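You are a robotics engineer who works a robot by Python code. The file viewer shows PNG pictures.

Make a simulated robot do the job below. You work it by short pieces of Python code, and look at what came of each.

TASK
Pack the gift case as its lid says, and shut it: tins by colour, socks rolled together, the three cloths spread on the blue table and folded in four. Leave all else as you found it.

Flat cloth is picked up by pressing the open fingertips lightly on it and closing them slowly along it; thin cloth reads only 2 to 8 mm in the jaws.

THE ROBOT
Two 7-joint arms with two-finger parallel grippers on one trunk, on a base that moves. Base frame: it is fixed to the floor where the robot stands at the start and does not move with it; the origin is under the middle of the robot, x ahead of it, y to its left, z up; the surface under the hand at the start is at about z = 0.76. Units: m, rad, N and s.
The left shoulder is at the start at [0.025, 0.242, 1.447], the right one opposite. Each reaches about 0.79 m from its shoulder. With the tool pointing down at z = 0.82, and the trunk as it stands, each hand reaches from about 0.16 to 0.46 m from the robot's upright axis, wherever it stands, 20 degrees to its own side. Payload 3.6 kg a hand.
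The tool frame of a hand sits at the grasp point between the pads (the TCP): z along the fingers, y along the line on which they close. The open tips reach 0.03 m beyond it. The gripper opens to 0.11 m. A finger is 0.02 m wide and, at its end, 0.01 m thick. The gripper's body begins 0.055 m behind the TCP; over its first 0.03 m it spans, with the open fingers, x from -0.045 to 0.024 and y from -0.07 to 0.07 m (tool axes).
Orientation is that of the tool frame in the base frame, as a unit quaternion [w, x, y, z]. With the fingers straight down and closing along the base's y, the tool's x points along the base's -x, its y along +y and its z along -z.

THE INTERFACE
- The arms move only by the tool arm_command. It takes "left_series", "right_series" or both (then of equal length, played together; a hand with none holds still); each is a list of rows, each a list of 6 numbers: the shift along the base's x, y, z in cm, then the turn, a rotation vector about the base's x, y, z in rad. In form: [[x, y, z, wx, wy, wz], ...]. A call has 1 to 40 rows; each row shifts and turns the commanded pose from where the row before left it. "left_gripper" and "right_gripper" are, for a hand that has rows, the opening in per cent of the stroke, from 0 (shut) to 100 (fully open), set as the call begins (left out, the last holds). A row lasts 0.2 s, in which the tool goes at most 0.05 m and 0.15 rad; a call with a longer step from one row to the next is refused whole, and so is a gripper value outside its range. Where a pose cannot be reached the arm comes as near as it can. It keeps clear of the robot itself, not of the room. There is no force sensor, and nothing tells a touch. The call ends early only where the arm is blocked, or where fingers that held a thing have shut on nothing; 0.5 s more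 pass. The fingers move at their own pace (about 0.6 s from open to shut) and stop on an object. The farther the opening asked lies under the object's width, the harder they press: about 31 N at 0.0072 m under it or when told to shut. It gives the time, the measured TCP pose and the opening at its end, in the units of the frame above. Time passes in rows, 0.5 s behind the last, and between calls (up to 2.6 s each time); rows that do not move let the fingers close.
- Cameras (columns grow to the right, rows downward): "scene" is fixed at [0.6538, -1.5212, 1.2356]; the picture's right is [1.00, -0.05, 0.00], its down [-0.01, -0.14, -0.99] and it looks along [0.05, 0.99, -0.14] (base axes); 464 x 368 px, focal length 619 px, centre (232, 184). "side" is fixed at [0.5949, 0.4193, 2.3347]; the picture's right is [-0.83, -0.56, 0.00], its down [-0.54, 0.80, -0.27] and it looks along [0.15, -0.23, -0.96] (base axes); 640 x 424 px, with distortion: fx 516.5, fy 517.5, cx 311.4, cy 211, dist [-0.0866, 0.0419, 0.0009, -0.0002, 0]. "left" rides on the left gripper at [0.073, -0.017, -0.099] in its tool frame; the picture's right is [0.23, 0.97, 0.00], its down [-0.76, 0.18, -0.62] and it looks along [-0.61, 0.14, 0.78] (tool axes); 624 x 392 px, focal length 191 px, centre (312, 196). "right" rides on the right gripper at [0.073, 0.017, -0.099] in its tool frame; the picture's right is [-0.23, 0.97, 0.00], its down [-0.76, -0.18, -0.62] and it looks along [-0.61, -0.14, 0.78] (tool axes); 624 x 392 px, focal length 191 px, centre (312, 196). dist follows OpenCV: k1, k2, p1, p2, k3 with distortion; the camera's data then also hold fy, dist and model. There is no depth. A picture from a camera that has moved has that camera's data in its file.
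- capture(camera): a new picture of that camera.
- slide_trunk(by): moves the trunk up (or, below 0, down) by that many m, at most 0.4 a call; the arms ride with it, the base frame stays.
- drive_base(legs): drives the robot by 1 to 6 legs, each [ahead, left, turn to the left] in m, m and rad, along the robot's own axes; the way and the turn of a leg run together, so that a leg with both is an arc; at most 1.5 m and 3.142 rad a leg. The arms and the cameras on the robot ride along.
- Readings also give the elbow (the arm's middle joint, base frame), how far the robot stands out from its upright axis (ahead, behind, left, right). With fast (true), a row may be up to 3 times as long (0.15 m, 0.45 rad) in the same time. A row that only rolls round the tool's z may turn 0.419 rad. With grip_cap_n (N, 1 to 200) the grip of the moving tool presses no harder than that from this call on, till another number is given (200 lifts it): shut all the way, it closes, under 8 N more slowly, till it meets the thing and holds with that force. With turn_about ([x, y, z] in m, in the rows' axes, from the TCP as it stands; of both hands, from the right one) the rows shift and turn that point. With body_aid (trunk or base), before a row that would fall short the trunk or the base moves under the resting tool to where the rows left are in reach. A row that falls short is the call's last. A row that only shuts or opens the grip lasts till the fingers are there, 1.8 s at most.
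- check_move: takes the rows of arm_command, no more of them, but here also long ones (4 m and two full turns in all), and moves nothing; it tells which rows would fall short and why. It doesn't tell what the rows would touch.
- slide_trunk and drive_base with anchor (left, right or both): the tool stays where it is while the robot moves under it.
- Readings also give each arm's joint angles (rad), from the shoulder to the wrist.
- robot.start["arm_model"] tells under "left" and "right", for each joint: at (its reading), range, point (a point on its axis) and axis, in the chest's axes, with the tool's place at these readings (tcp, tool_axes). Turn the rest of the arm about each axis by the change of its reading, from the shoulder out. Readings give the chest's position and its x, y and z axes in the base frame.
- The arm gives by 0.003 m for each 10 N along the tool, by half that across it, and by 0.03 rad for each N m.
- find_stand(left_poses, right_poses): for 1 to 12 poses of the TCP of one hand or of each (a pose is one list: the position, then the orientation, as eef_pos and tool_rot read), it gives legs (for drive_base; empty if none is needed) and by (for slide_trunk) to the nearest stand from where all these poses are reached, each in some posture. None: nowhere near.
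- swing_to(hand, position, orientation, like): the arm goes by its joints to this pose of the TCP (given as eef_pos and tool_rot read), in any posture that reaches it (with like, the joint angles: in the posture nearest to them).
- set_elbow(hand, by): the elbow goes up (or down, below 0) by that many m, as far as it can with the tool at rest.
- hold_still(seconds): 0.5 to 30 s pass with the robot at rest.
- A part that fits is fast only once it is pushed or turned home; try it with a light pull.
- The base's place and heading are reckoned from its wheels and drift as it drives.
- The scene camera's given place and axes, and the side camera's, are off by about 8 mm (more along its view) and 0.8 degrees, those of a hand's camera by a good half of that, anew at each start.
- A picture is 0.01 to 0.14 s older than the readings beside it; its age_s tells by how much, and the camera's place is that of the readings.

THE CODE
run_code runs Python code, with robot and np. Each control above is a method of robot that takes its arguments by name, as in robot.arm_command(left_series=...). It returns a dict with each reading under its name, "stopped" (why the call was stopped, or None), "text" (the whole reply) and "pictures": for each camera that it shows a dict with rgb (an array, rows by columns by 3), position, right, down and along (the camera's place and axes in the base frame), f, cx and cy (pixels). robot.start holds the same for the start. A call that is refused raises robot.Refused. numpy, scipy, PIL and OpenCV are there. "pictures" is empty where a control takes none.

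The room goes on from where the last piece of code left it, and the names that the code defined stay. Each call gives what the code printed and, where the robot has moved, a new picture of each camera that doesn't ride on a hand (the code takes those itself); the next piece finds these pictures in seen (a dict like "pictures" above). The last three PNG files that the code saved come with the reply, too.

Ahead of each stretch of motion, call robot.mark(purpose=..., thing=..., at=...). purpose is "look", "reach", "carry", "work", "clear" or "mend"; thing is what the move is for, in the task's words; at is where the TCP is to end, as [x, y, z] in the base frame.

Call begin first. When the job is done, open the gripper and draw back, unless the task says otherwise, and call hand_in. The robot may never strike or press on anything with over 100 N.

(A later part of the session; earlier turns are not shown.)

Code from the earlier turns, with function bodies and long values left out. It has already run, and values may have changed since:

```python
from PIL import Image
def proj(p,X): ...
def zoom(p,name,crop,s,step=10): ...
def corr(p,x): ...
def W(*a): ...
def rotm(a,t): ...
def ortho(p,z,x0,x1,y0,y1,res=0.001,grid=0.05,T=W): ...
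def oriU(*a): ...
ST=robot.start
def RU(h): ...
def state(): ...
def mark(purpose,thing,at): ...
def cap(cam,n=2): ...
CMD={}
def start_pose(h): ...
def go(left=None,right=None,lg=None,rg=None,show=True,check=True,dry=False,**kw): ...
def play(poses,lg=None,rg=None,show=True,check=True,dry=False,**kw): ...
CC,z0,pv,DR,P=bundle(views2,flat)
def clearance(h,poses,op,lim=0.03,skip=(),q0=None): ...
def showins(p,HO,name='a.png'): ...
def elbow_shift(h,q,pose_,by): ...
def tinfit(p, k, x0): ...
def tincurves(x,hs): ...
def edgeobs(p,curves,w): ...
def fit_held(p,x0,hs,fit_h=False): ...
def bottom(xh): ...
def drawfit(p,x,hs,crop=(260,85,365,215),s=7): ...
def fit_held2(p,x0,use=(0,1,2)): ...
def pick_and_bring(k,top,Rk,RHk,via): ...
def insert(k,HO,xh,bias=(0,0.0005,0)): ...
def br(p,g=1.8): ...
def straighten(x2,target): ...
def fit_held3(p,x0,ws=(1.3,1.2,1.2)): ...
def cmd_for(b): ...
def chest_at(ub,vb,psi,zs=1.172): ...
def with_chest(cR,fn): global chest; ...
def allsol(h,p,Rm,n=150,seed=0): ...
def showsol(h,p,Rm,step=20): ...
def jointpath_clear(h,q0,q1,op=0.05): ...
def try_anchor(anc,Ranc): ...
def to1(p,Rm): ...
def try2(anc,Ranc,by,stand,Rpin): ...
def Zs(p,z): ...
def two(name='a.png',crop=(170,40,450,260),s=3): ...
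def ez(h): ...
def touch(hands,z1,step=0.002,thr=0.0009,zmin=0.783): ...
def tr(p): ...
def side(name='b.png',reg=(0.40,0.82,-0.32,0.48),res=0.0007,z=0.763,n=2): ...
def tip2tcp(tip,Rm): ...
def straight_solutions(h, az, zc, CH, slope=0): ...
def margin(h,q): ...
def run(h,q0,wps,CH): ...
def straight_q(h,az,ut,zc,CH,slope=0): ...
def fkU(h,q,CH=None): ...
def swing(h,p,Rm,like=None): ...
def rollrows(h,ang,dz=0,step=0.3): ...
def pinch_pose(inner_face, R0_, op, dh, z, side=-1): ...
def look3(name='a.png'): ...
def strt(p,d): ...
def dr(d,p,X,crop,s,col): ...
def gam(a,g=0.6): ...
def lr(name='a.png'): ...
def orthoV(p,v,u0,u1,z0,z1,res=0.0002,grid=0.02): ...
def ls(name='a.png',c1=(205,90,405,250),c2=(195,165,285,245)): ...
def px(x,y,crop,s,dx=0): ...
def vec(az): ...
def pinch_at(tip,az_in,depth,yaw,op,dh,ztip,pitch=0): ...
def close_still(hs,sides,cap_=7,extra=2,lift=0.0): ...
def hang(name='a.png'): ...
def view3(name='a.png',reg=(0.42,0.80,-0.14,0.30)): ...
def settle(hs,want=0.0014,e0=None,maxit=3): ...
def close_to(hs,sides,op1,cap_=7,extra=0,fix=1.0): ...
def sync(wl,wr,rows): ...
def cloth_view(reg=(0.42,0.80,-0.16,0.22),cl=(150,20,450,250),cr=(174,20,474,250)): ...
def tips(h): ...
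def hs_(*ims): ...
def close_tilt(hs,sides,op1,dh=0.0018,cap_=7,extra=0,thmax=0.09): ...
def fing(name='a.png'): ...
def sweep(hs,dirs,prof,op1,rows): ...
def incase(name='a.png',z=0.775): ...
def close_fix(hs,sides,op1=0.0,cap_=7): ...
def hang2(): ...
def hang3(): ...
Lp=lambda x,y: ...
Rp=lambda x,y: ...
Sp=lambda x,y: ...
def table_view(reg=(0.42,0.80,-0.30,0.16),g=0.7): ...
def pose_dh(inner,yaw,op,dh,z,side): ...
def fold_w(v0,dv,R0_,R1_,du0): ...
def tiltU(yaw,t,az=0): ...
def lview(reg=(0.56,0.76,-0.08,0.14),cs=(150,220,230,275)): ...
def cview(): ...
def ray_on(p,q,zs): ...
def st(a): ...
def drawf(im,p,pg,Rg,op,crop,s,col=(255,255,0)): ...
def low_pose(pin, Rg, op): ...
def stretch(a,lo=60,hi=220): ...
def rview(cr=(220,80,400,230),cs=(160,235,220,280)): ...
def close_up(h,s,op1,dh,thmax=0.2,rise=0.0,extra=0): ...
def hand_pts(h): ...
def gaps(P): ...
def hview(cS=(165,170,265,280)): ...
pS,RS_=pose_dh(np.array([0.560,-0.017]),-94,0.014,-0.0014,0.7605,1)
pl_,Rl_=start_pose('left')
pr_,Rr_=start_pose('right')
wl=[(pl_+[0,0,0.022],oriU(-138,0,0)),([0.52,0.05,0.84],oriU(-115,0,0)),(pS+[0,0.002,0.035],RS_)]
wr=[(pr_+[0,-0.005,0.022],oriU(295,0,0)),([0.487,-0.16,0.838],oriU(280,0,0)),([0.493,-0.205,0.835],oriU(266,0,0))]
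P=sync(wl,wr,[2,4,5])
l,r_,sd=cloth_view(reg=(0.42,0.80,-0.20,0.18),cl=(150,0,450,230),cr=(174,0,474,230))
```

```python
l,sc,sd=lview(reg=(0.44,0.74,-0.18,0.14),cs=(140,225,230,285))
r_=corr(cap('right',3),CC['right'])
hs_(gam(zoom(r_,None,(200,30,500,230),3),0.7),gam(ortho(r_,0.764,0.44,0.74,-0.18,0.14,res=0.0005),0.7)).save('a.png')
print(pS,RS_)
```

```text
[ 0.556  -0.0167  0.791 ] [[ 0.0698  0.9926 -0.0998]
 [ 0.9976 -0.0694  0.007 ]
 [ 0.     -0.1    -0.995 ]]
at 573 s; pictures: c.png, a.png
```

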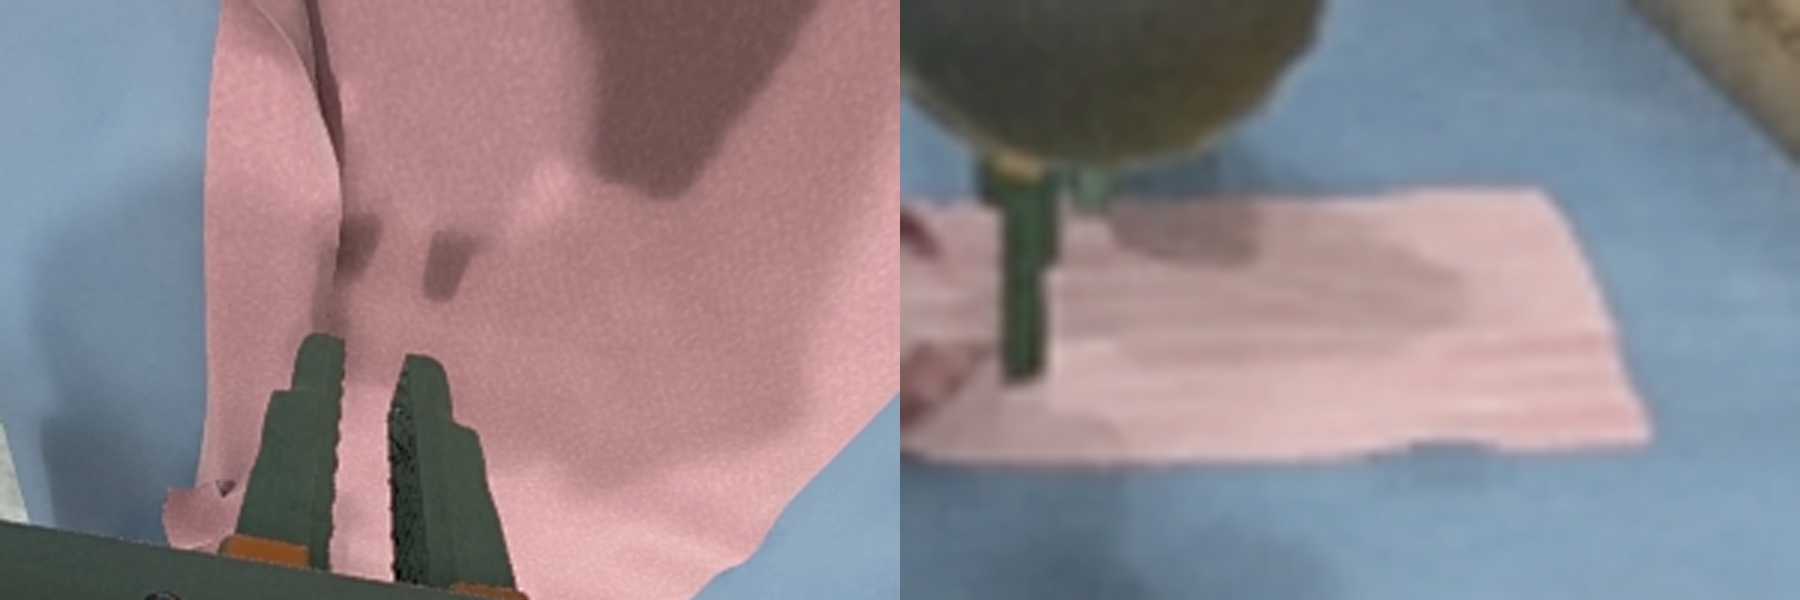

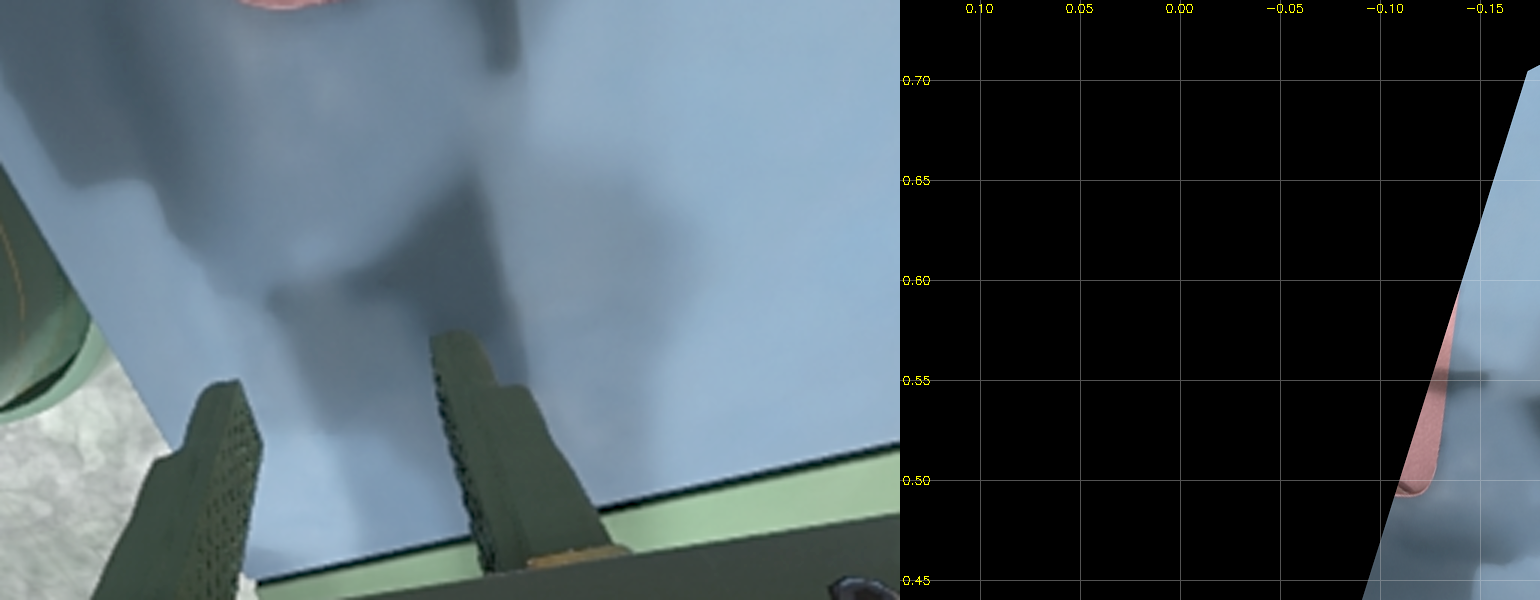

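```python
hs_(gam(ortho(sd,0.762,0.44,0.74,-0.18,0.14,res=0.0004),0.6),gam(ortho(l,0.764,0.44,0.74,-0.18,0.14,res=0.0004),0.6)).save('b.png')
gam(zoom(l,None,(112,0,512,300),4),0.7).save('a.png')
```

```text
Traceback (most recent call last):
  File "code254", line 2, in <module>
    gam(zoom(l,None,(112,0,512,300),4),0.7).save('a.png')
    ^^^^^^^^^^^^^^^^^^^^^^^^^^^^^^^^^^^^^^^^^^^^
AttributeError: 'numpy.ndarray' object has no attribute 'save'. Did you mean: 'ravel'?
at 573 s; pictures: b.png
```

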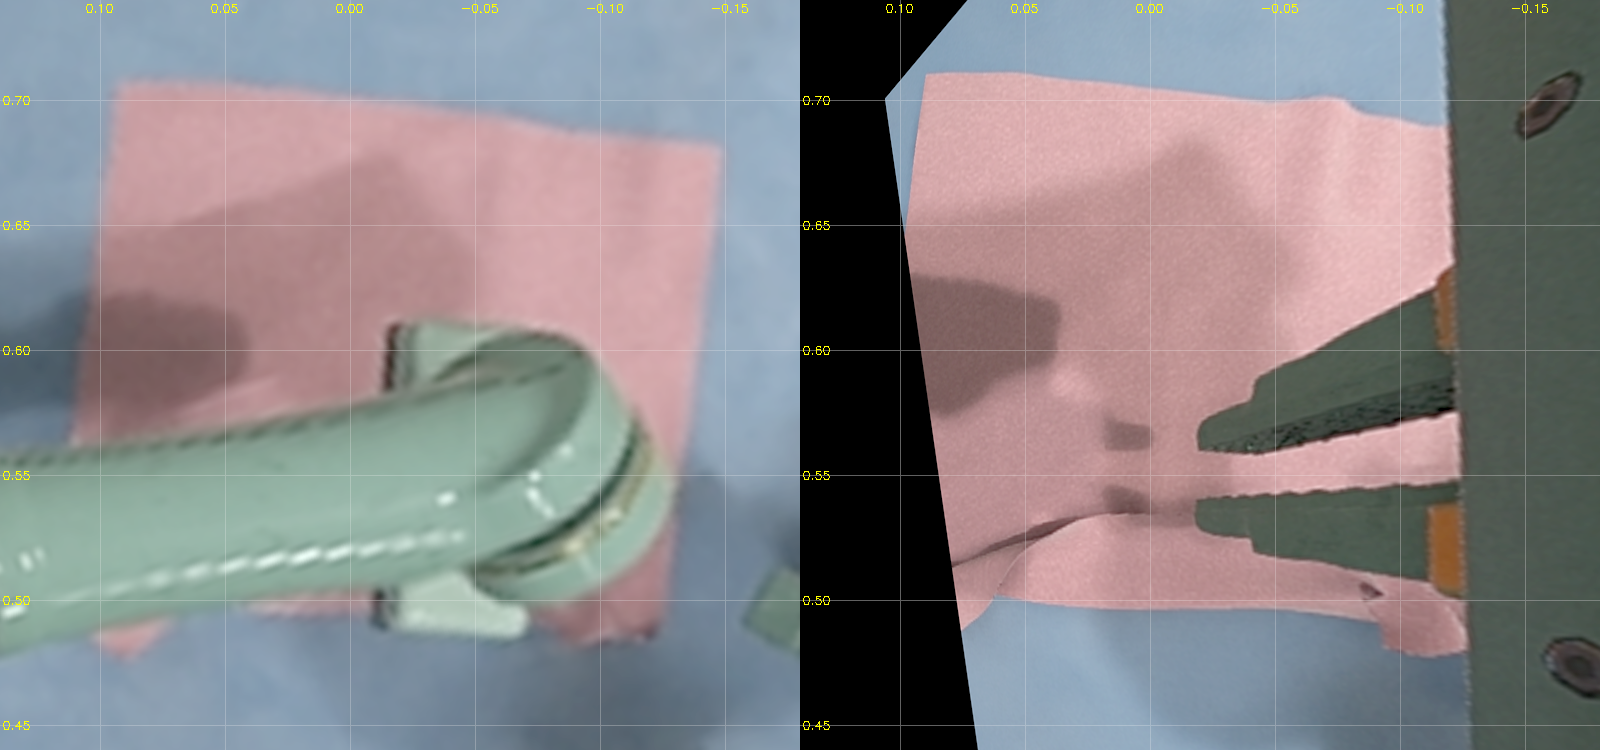

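```python
pS2=pS+np.array([0.010,-0.0007,0])
mark('reach','pink cloth',pS2)
go(left=[(pS2+[0,0,0.010],RS_,0.02),(pS2,RS_,0.005)])
settle(['left'],want=0.002,e0={'left':0.0008})
state(); print(CMD['left'][0])
l,sc,sd=lview(reg=(0.44,0.66,-0.14,0.12),cs=(140,225,230,285))
```

```text
left err mm [-2.8  1.8  3. ] rot [ 0.002 -0.005 -0.005]
t 574.0 base [ 0.1876 -0.1346] 2.0 chest [ 0.2465 -0.1314  1.1718] out [0.45, 0.31, 0.44, 0.43]
  left [ 0.5632 -0.0156  0.794 ] z [-0.09  0.01 -1.  ] y [ 0.99 -0.07 -0.09] open 0.0135 elbow [0.5  0.26 1.03] q [ 1.23  0.55 -1.6   1.91 -2.54  1.79  2.3 ]
  right [ 0.4922 -0.2016  0.836 ] z [-0.01  0.01 -1.  ] y [ 1.   -0.07 -0.01] open 0.0435 elbow [ 0.5  -0.49  0.98] q [ 1.    0.5  -1.41  2.26  1.74 -2.23 -2.18]
give mm {'left': np.float64(2.2)}
t 574.0 base [ 0.1876 -0.1346] 2.0 chest [ 0.2465 -0.1314  1.1718] out [0.45, 0.31, 0.44, 0.43]
  left [ 0.5632 -0.0156  0.794 ] z [-0.09  0.01 -1.  ] y [ 0.99 -0.07 -0.09] open 0.0135 elbow [0.5  0.26 1.03] q [ 1.23  0.55 -1.6   1.91 -2.54  1.79  2.3 ]
  right [ 0.4922 -0.2016  0.836 ] z [-0.01  0.01 -1.  ] y [ 1.   -0.07 -0.01] open 0.0435 elbow [ 0.5  -0.49  0.98] q [ 1.    0.5  -1.41  2.26  1.74 -2.23 -2.18]
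[ 0.566  -0.0174  0.791 ]
at 574 s; pictures: scene, side, c.png, b.png
```

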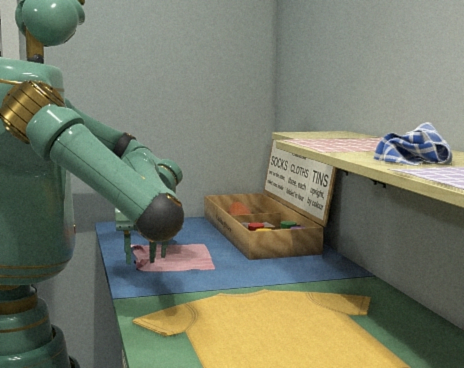

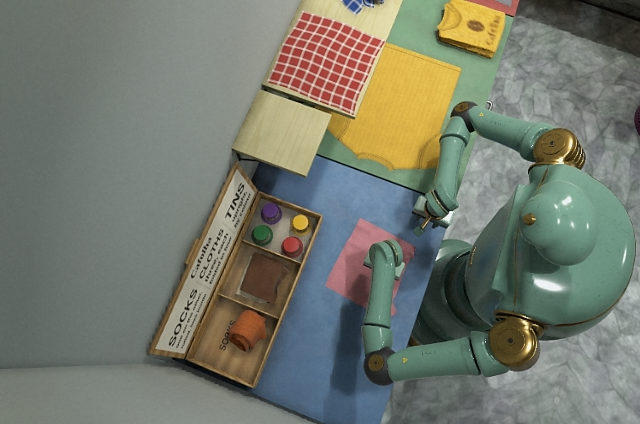

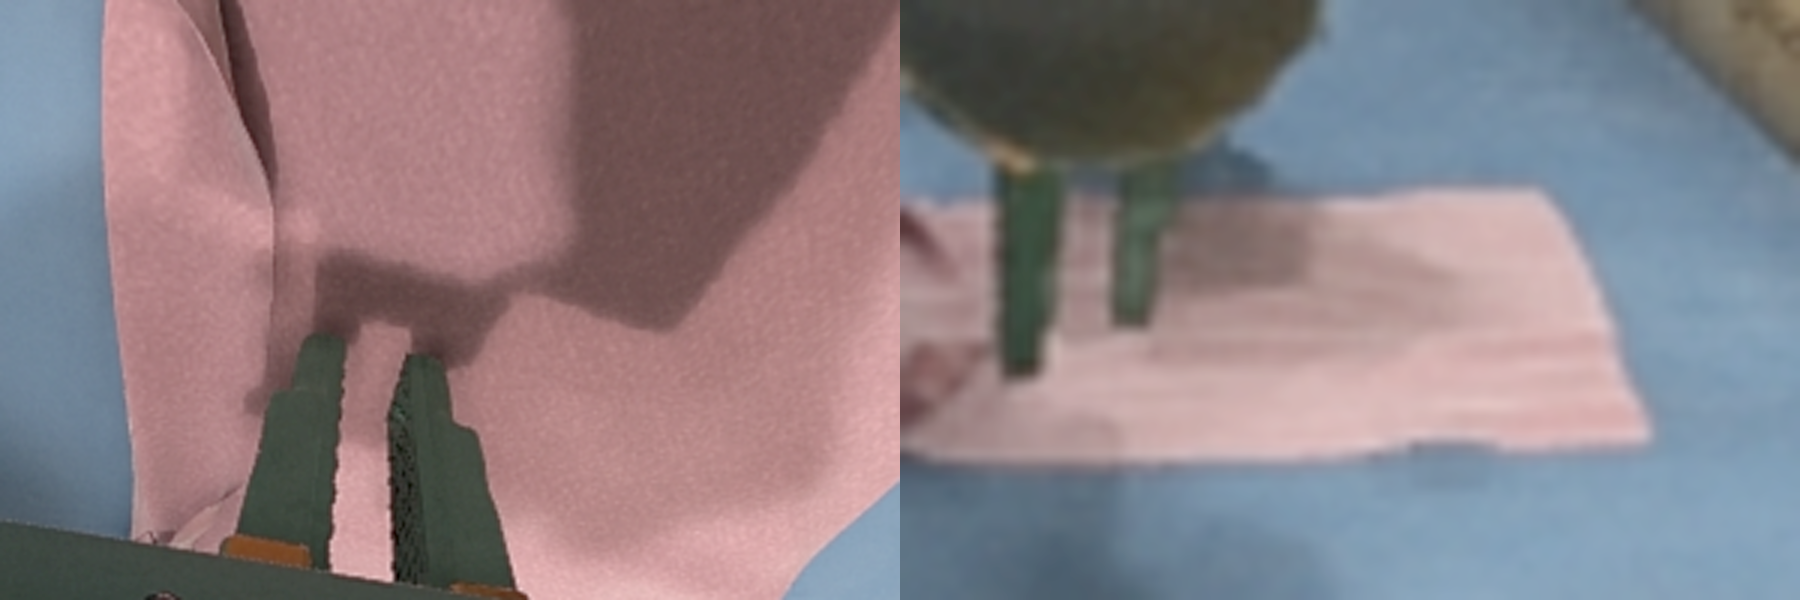

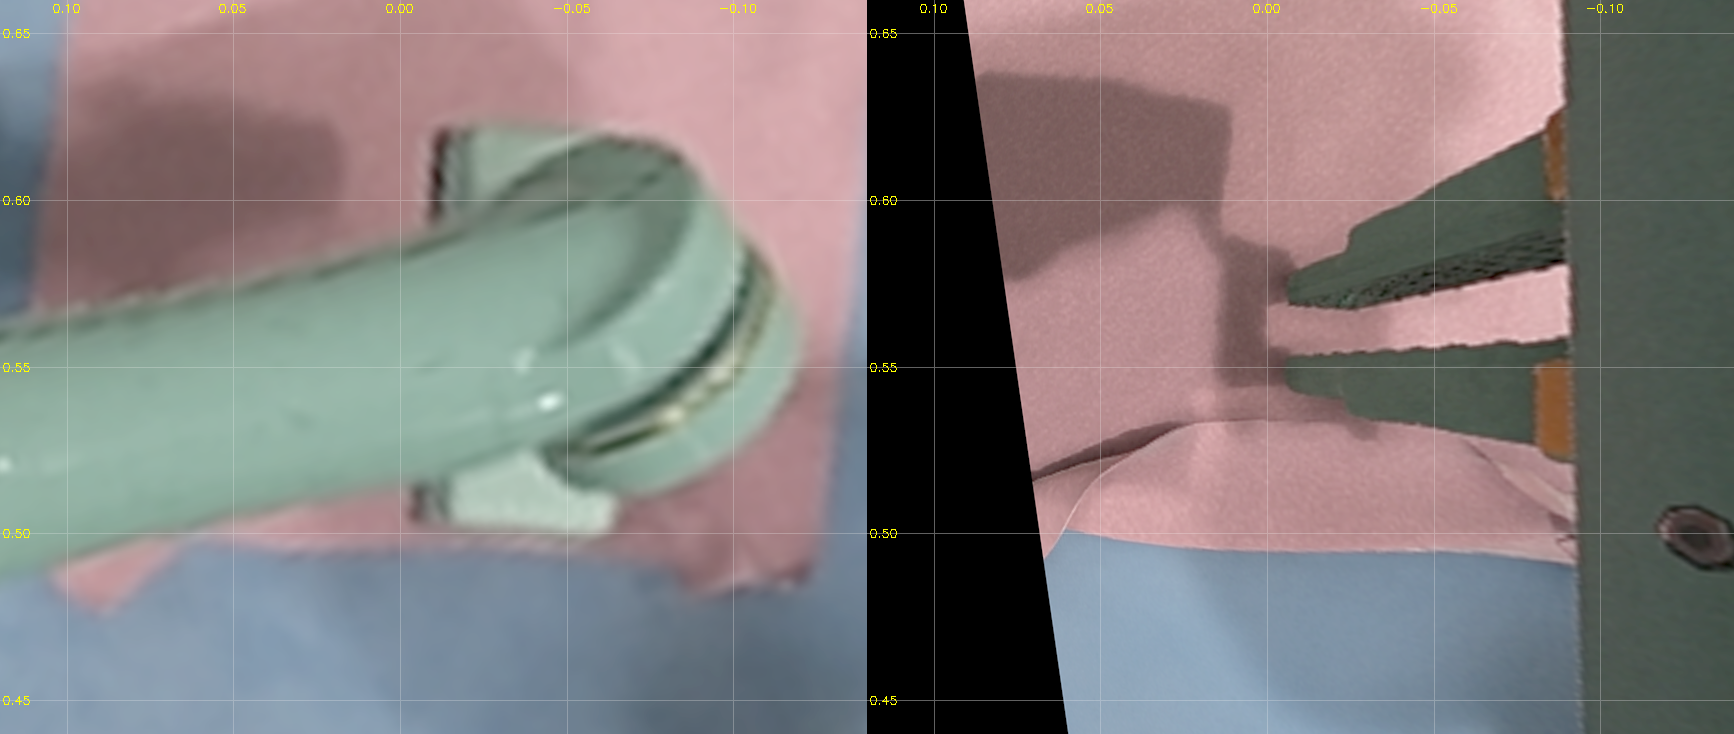

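```python
def open_pin(h,s,op0,op1,dh,yaw):
    p,Rm=start_pose(h); O=p+Rm@np.array([0,s*(op0/2+0.008),0.03])
    th=dh/(op1+0.016); R1=oriU(yaw,0,0)@rotm([1,0,0],s*th)
    p1=O-R1@np.array([0,s*(op1/2+0.008),0.03])
    return play({h:[(p1,R1)]},op1 if h=='left' else None,op1 if h=='right' else None,check=False,show=False,grip_cap_n=7)
print((oriU(-94,0,0)@rotm([1,0,0],0.1)).round(3), RS_.round(3))
```

```text
[[ 0.07   0.993 -0.1  ]
 [ 0.998 -0.069  0.007]
 [ 0.    -0.1   -0.995]] [[ 0.07   0.993 -0.1  ]
 [ 0.998 -0.069  0.007]
 [ 0.    -0.1   -0.995]]
at 574 s; pictures: none, as the robot has not moved
```

```python
mark('work','pink cloth',[0.548,-0.016,0.791])
open_pin('left',1,0.014,0.030,0.0022,-94)
open_pin('left',1,0.030,0.046,0.0025,-94)
state(); print(ez('left'))
l,sc,sd=lview(reg=(0.44,0.66,-0.14,0.12),cs=(140,225,230,285))
```

```text
t 575.6 base [ 0.1876 -0.1346] 2.0 chest [ 0.247  -0.1315  1.1716] out [0.43, 0.31, 0.45, 0.43]
  left [ 0.5467 -0.0146  0.7934] z [-0.03 -0.   -1.  ] y [ 1.   -0.07 -0.03] open 0.0459 elbow [0.49 0.27 1.03] q [ 1.2   0.58 -1.62  2.02 -2.64  1.78  2.39]
  right [ 0.4926 -0.2018  0.8358] z [-0.01  0.01 -1.  ] y [ 1.   -0.07 -0.01] open 0.0435 elbow [ 0.5  -0.49  0.98] q [ 1.    0.5  -1.41  2.26  1.74 -2.23 -2.18]
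0.002474724057166089
at 576 s; pictures: scene, side, c.png, b.png
```

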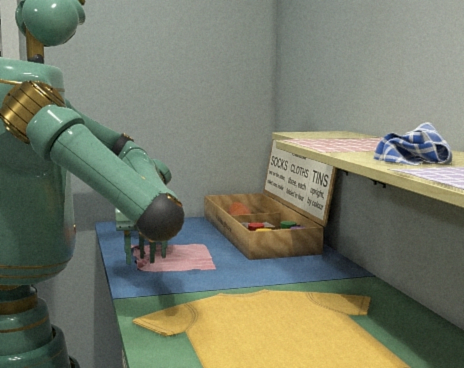

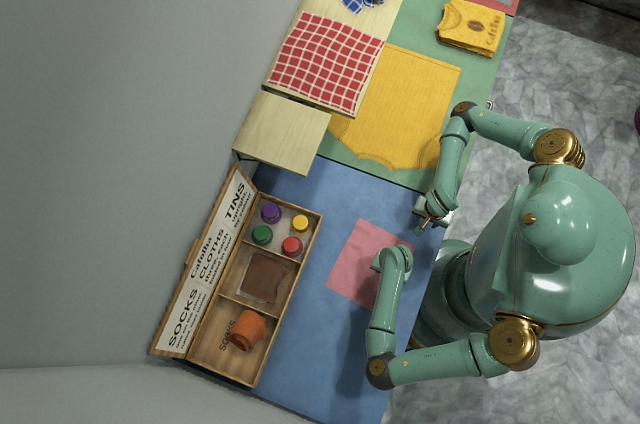

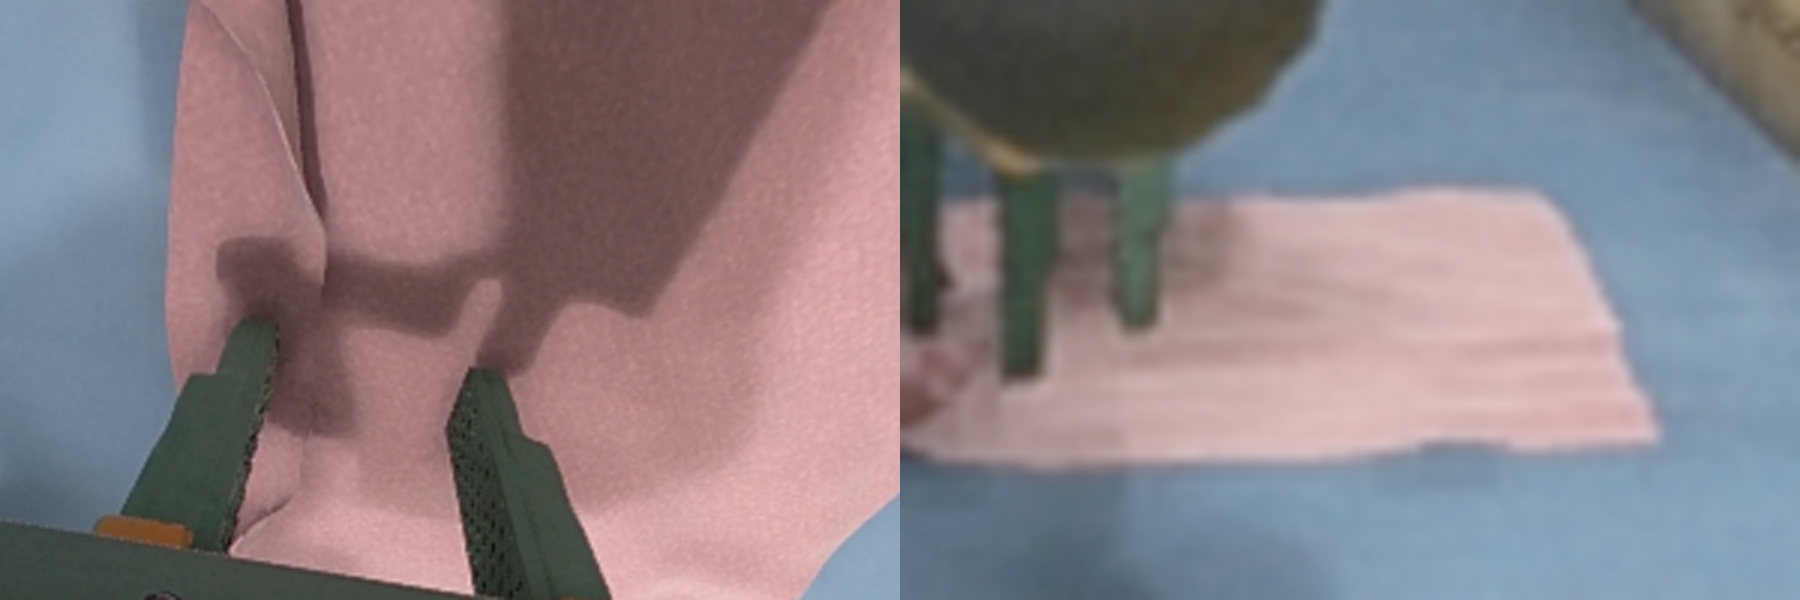

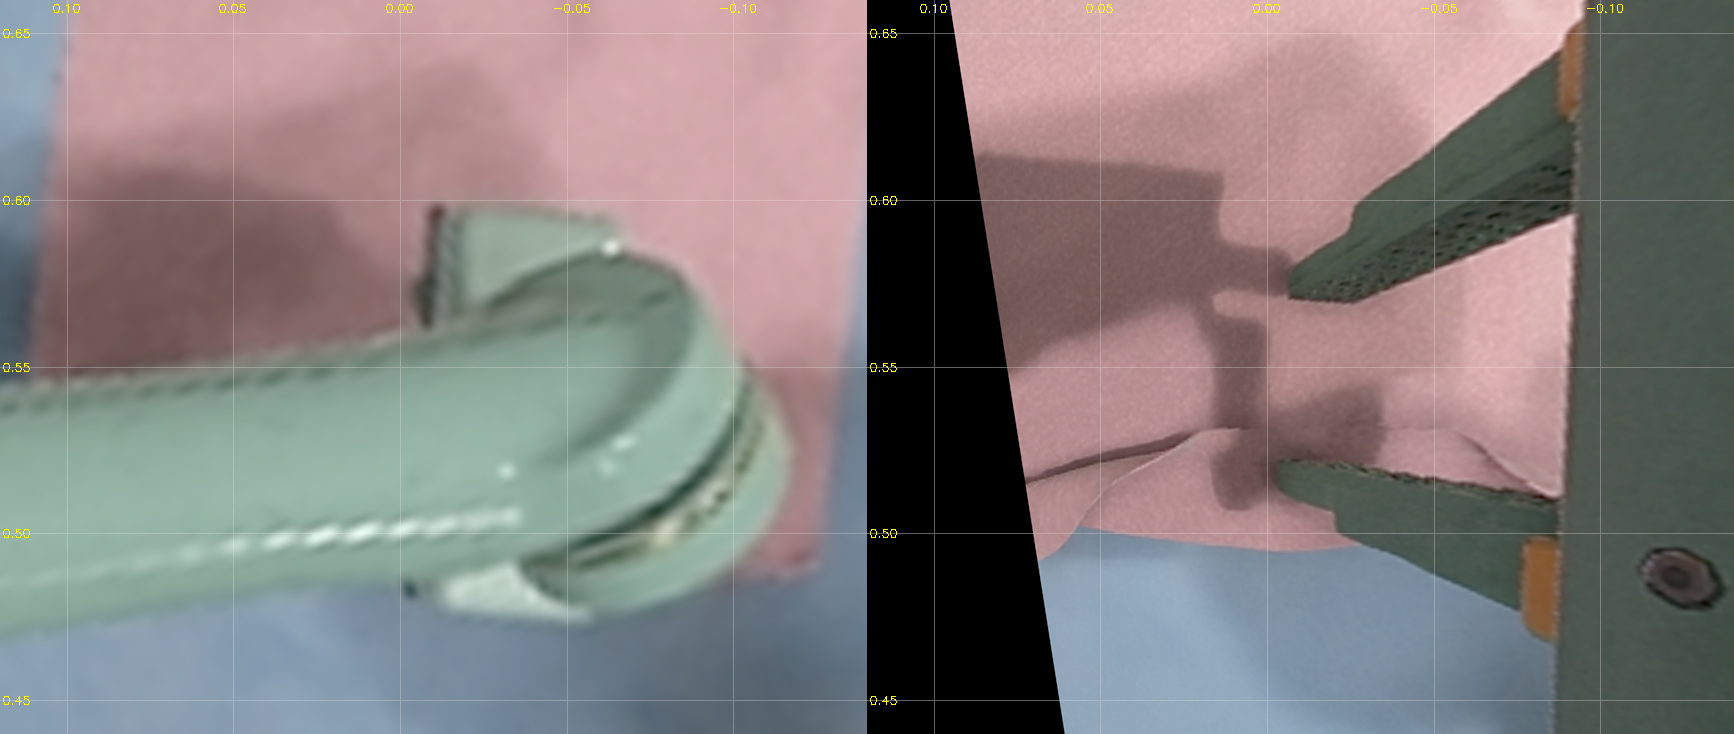

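```python
mark('work','pink cloth',[0.54,-0.016,0.791])
open_pin('left',1,0.046,0.046,0.0010,-94)
print(ez('left'),RU('left')[2,1])
open_pin('left',1,0.046,0.060,0.0010,-94)
state(); print(ez('left'),RU('left')[2,1])
l,sc,sd=lview(reg=(0.44,0.66,-0.14,0.12),cs=(140,225,230,285))
```

```text
0.0025039237791544267 -0.006953110536244139
t 576.9 base [ 0.1876 -0.1346] 2.0 chest [ 0.2472 -0.1317  1.1717] out [0.41, 0.31, 0.45, 0.43]
  left [ 0.5391 -0.0145  0.7931] z [-0.  0. -1.] y [ 1.   -0.07 -0.  ] open 0.0594 elbow [0.49 0.27 1.03] q [ 1.2   0.59 -1.63  2.06 -2.69  1.78  2.43]
  right [ 0.4926 -0.2017  0.8359] z [-0.01  0.01 -1.  ] y [ 1.   -0.07 -0.01] open 0.0435 elbow [ 0.5  -0.49  0.98] q [ 1.    0.5  -1.41  2.26  1.74 -2.23 -2.18]
0.0029026113428324285 -0.0028221052905467474
at 577 s; pictures: scene, side, c.png, b.png
```

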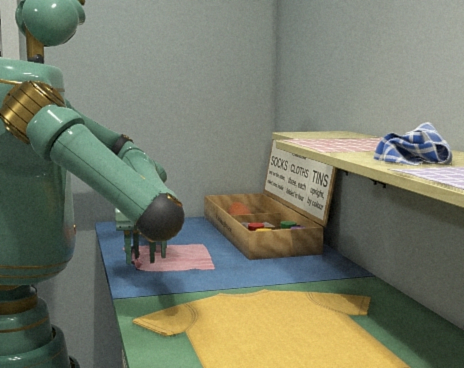

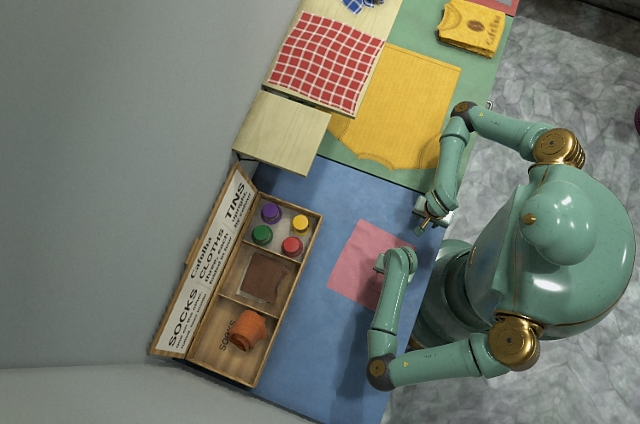

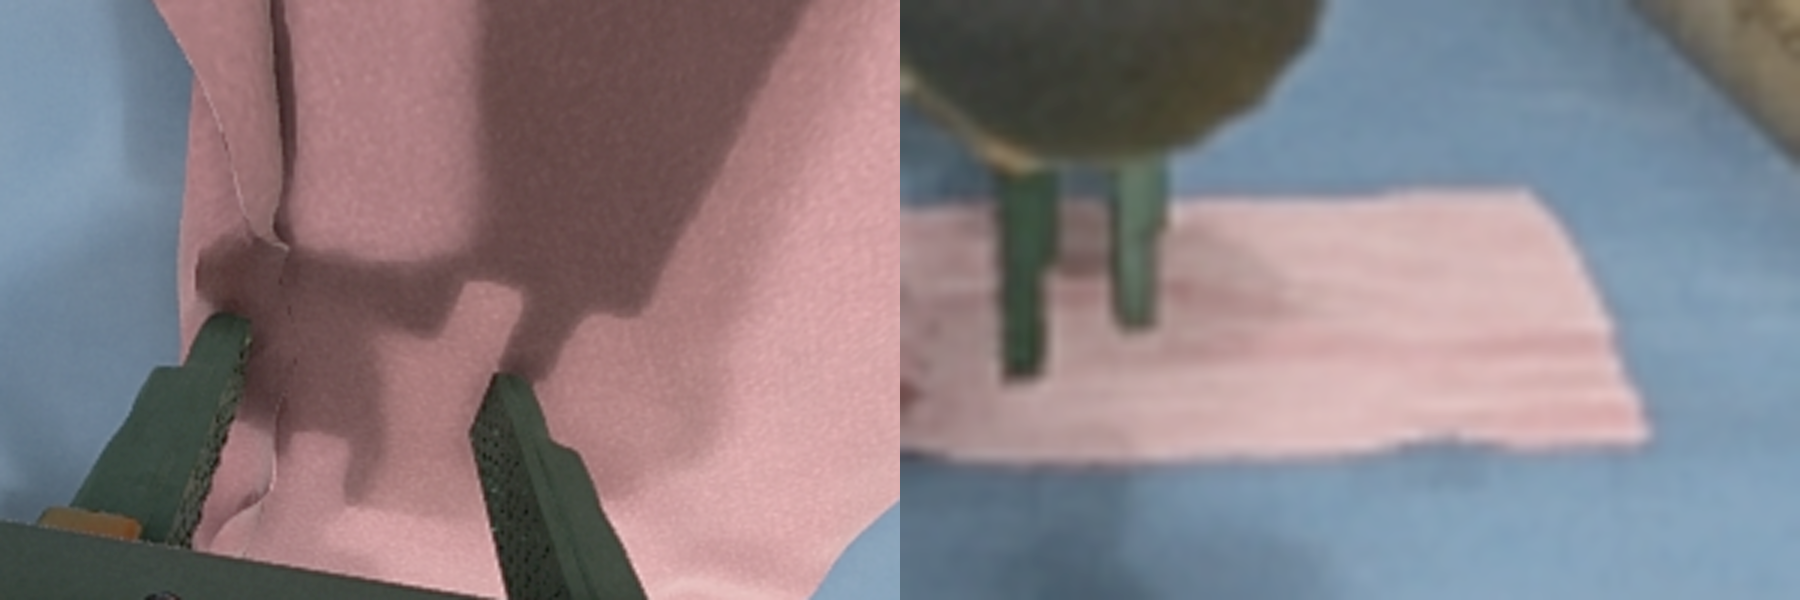

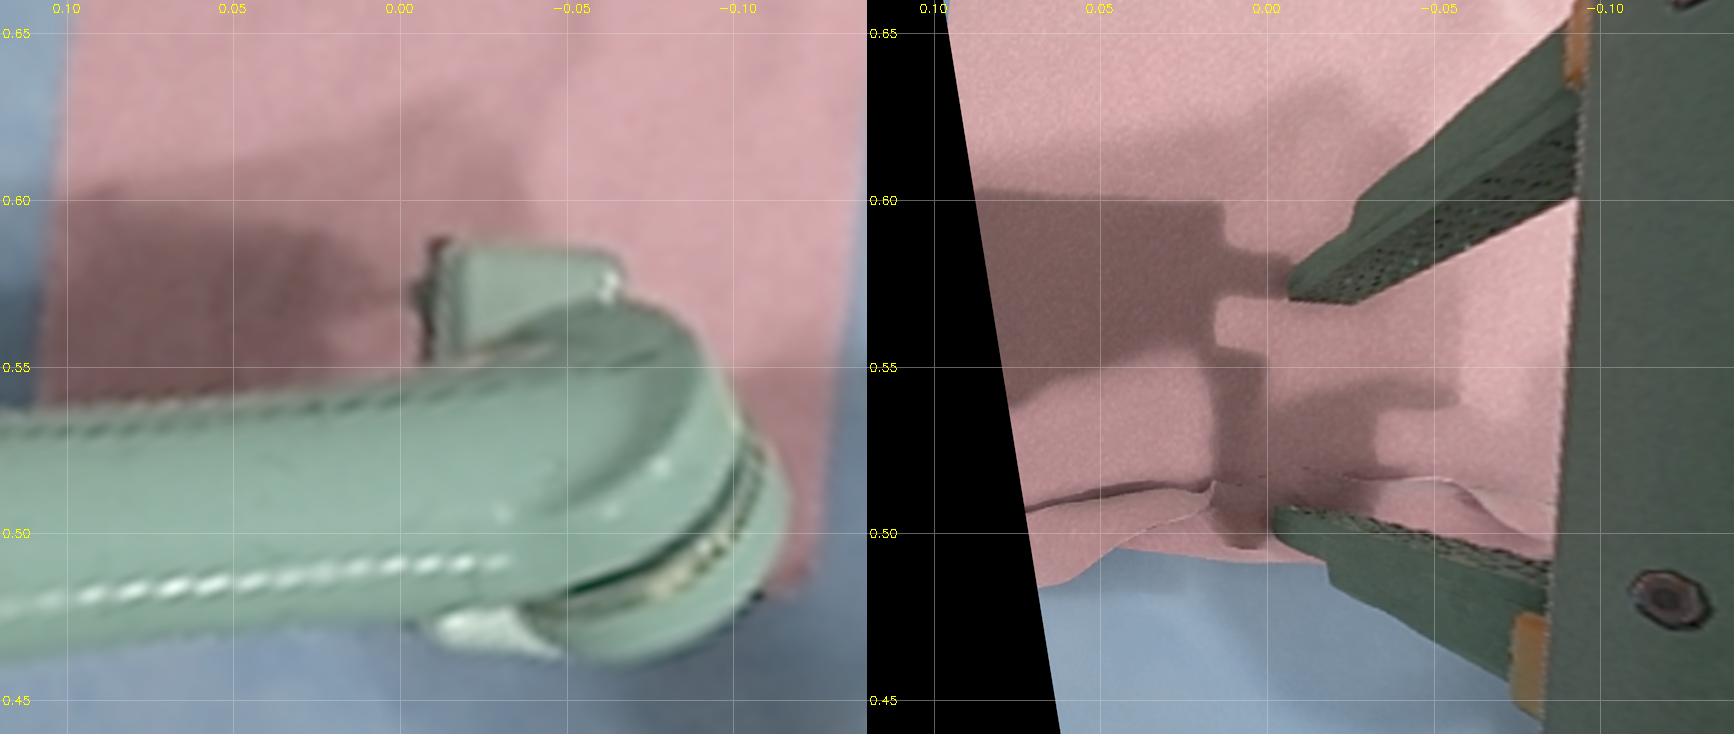

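```python
mark('work','pink cloth',[0.525,-0.015,0.791])
open_pin('left',1,0.060,0.075,0.0011,-94)
open_pin('left',1,0.075,0.090,0.0012,-94)
state(); print(ez('left'),RU('left')[2,1])
l,sc,sd=lview(reg=(0.42,0.64,-0.14,0.12),cs=(130,225,220,285))
```

```text
t 578.5 base [ 0.1875 -0.1346] 2.0 chest [ 0.2469 -0.1317  1.1718] out [0.4, 0.31, 0.45, 0.43]
  left [ 0.5231 -0.0135  0.7927] z [-0. -0. -1.] y [ 1.   -0.07 -0.  ] open 0.0903 elbow [0.49 0.27 1.02] q [ 1.18  0.6  -1.64  2.11 -2.72  1.79  2.46]
  right [ 0.4924 -0.2018  0.8359] z [-0.01  0.01 -1.  ] y [ 1.   -0.07 -0.01] open 0.0435 elbow [ 0.5  -0.49  0.98] q [ 1.    0.5  -1.41  2.26  1.74 -2.23 -2.18]
0.002401935187645976 -0.0015111507332878926
at 579 s; pictures: scene, side, c.png, b.png
```

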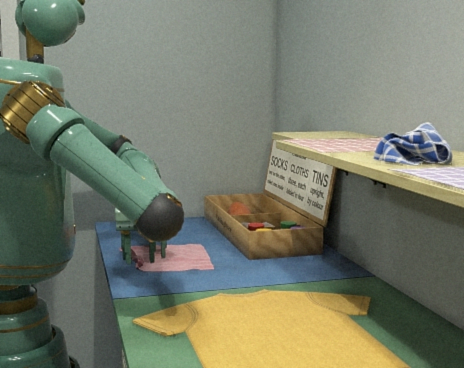

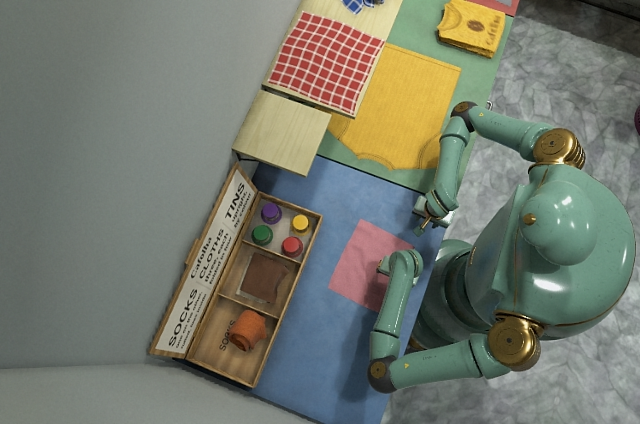

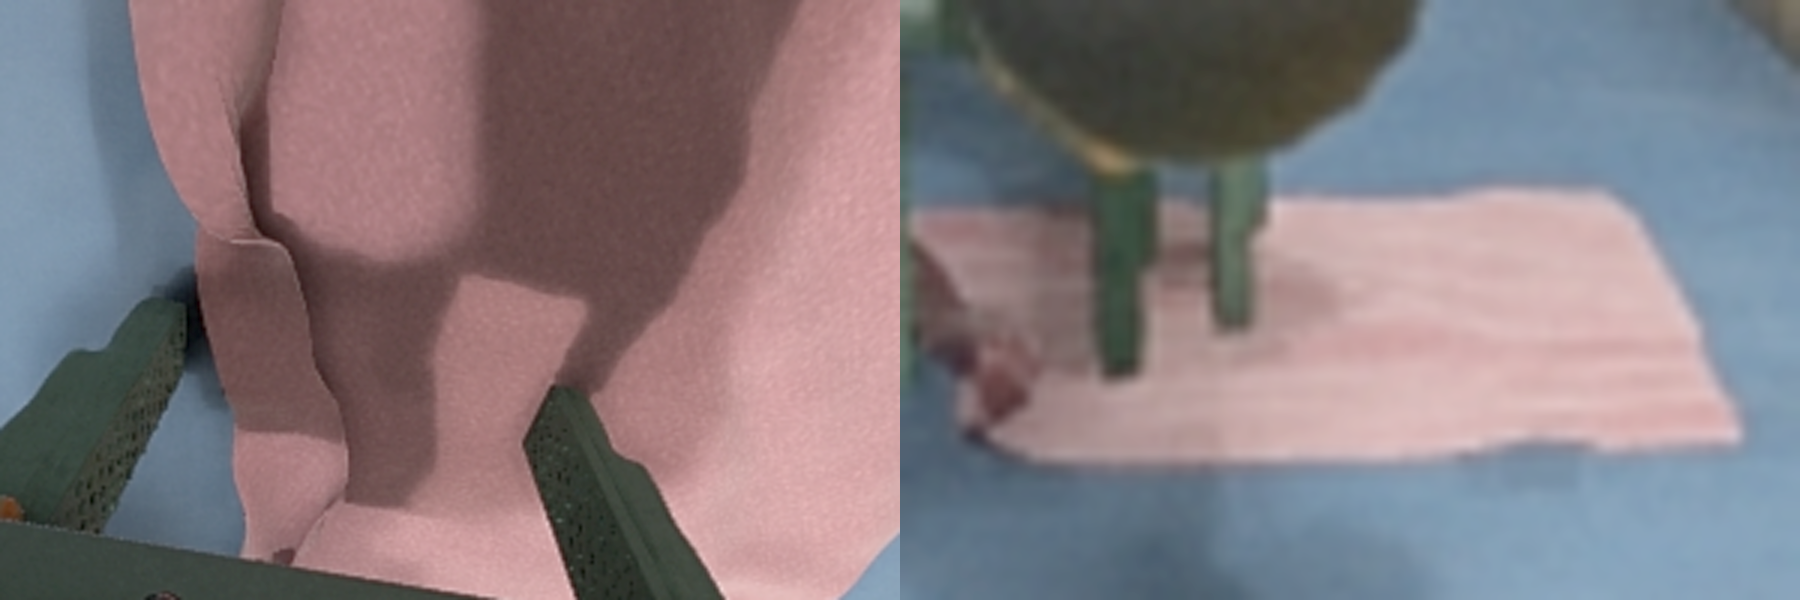

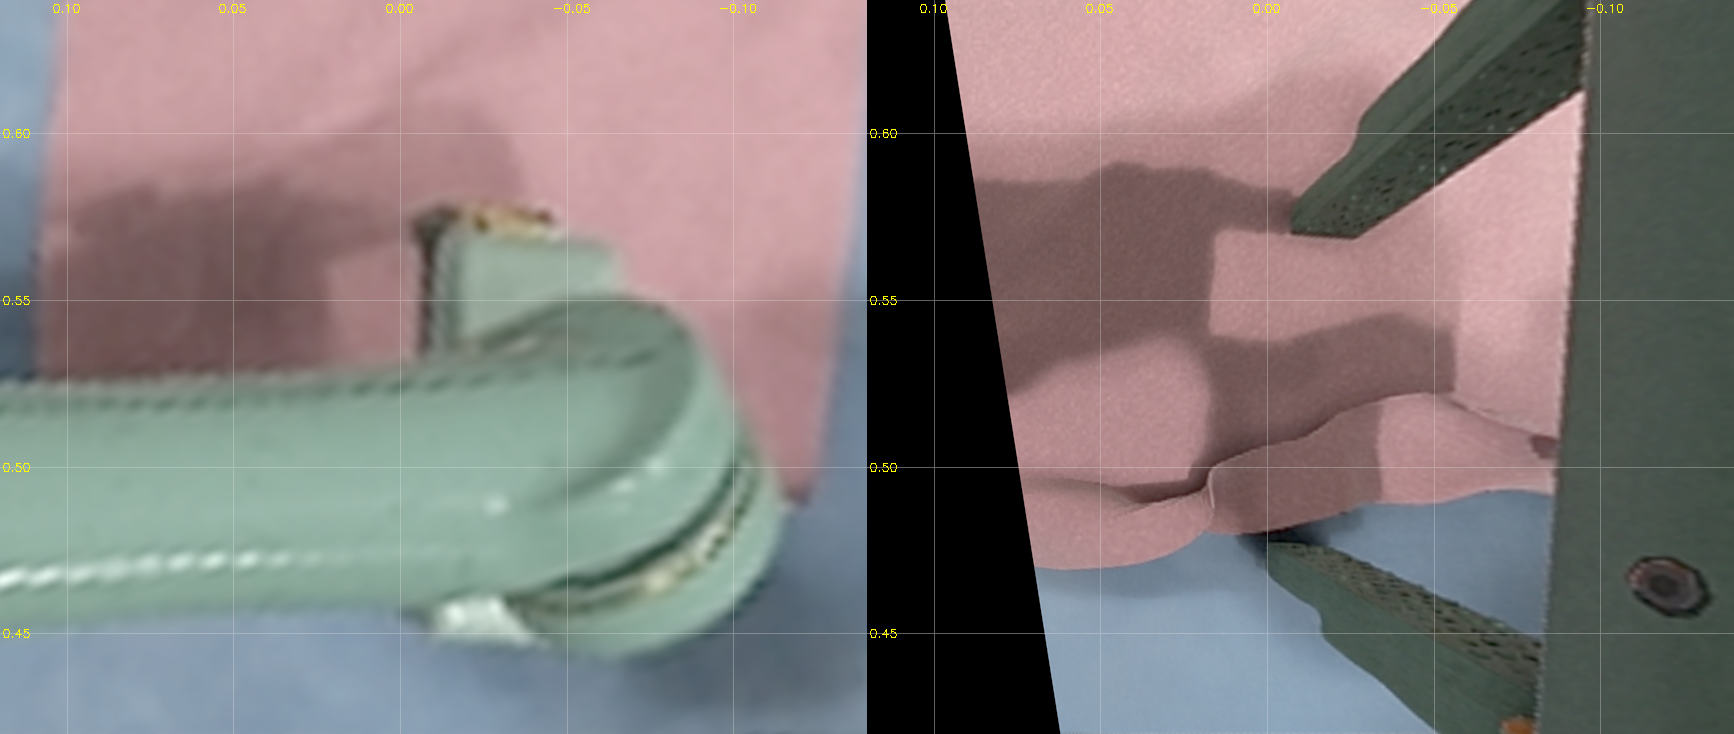

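```python
sc=corr(cap('scene',8),CC['scene']); l=corr(cap('left',3),CC['left']); r_=corr(cap('right',3),CC['right'])
hs_(gam(zoom(sc,None,(115,235,175,280),16),0.6),gam(zoom(l,None,(130,0,400,230),3),0.7)).save('a.png')
for q in [(0.49,-0.015,0.76),(0.52,-0.05,0.76),(0.52,-0.05,0.78),(0.48,-0.12,0.76),(0.47,0.10,0.76),(0.49,-0.12,0.78)]:
    x=proj(sc,W(np.array(q))) if True else None
    print(q,np.round(x,1),np.round((np.array(x)-[115,235])*16))
```

```text
(0.49, -0.015, 0.76) [[133.5 260.1]] [[296. 402.]]
(0.52, -0.05, 0.76) [[146.5 262.9]] [[504. 447.]]
(0.52, -0.05, 0.78) [[146.3 255.6]] [[501. 329.]]
(0.48, -0.12, 0.76) [[134.2 272. ]] [[308. 591.]]
(0.47, 0.1, 0.76) [[121.8 249.4]] [[108. 231.]]
(0.49, -0.12, 0.78) [[138.1 264. ]] [[369. 463.]]
at 579 s; pictures: a.png
```

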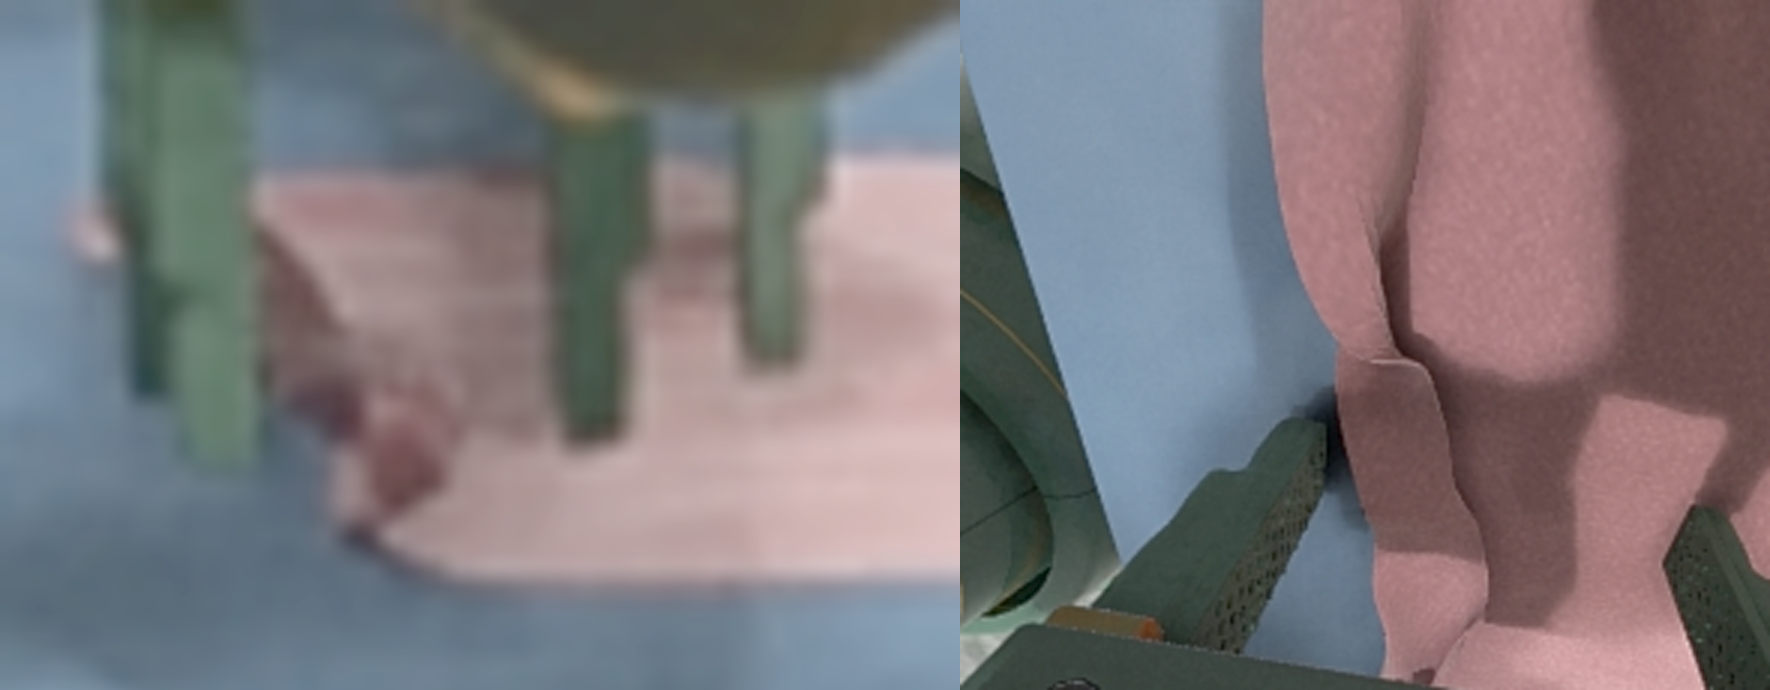

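```python
def stroke(h,s,pts,op1,yaws,rows,lean=0.03):
    """finger s (inner face, tip) follows pts; jaws shut slowly meanwhile"""
    p,Rm=start_pose(h); op0=ST[h+'_opening']; I0=p+Rm@np.array([0,s*op0/2,0.03])
    T=np.r_[0,np.cumsum(rows)]; Q=np.vstack([I0,pts]); P=[]
    for i in range(1,T[-1]+1):
        q=np.array([np.interp(i,T,Q[:,k]) for k in range(3)]); y=np.interp(i,T,yaws); op=max(op0-0.00264*i,op1)
        R1=oriU(y,0,0)@rotm([1,0,0],s*lean); P.append((q-R1@np.array([0,s*op/2,0.03]),R1))
    return P,I0
Pst,I0=stroke('left',1,[(0.567,-0.018,0.7665),(0.53,-0.026,0.7665),(0.475,-0.032,0.7665),(0.455,-0.032,0.772)],0.04,[-94,-94,-96,-103,-106],[1,5,9,4])
print(I0,Pst[-1][0])
play({'left':Pst},dry=True)
print(gaps({'left':Pst,'right':[start_pose('right')]*len(Pst)}))
print([np.round(x[2][3],3) for x in clearance('left',Pst,0.05)][::4])
```

```text
[ 0.5701 -0.0177  0.7598] [ 0.4366 -0.0267  0.8026]
CHECK 19 rows: every row is in reach
[0.046, 0.044, 0.042, 0.04, 0.038, 0.036, 0.036, 0.037, 0.038, 0.037, 0.038, 0.039, 0.041, 0.043, 0.043, 0.045, 0.047, 0.049, 0.048]
left 19 rows; ik err 0.0001 end q [ 1.18  0.55 -1.79  2.33 -2.83  1.89  2.5 ] elbow [0.49 0.26 1.02] {('table', 'hand'): (0.007, 7)}
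[array([0.487, 0.268, 1.026]), array([0.486, 0.266, 1.022]), array([0.486, 0.264, 1.019]), array([0.486, 0.261, 1.016]), array([0.488, 0.258, 1.016])]
at 579 s; pictures: scene, side
```

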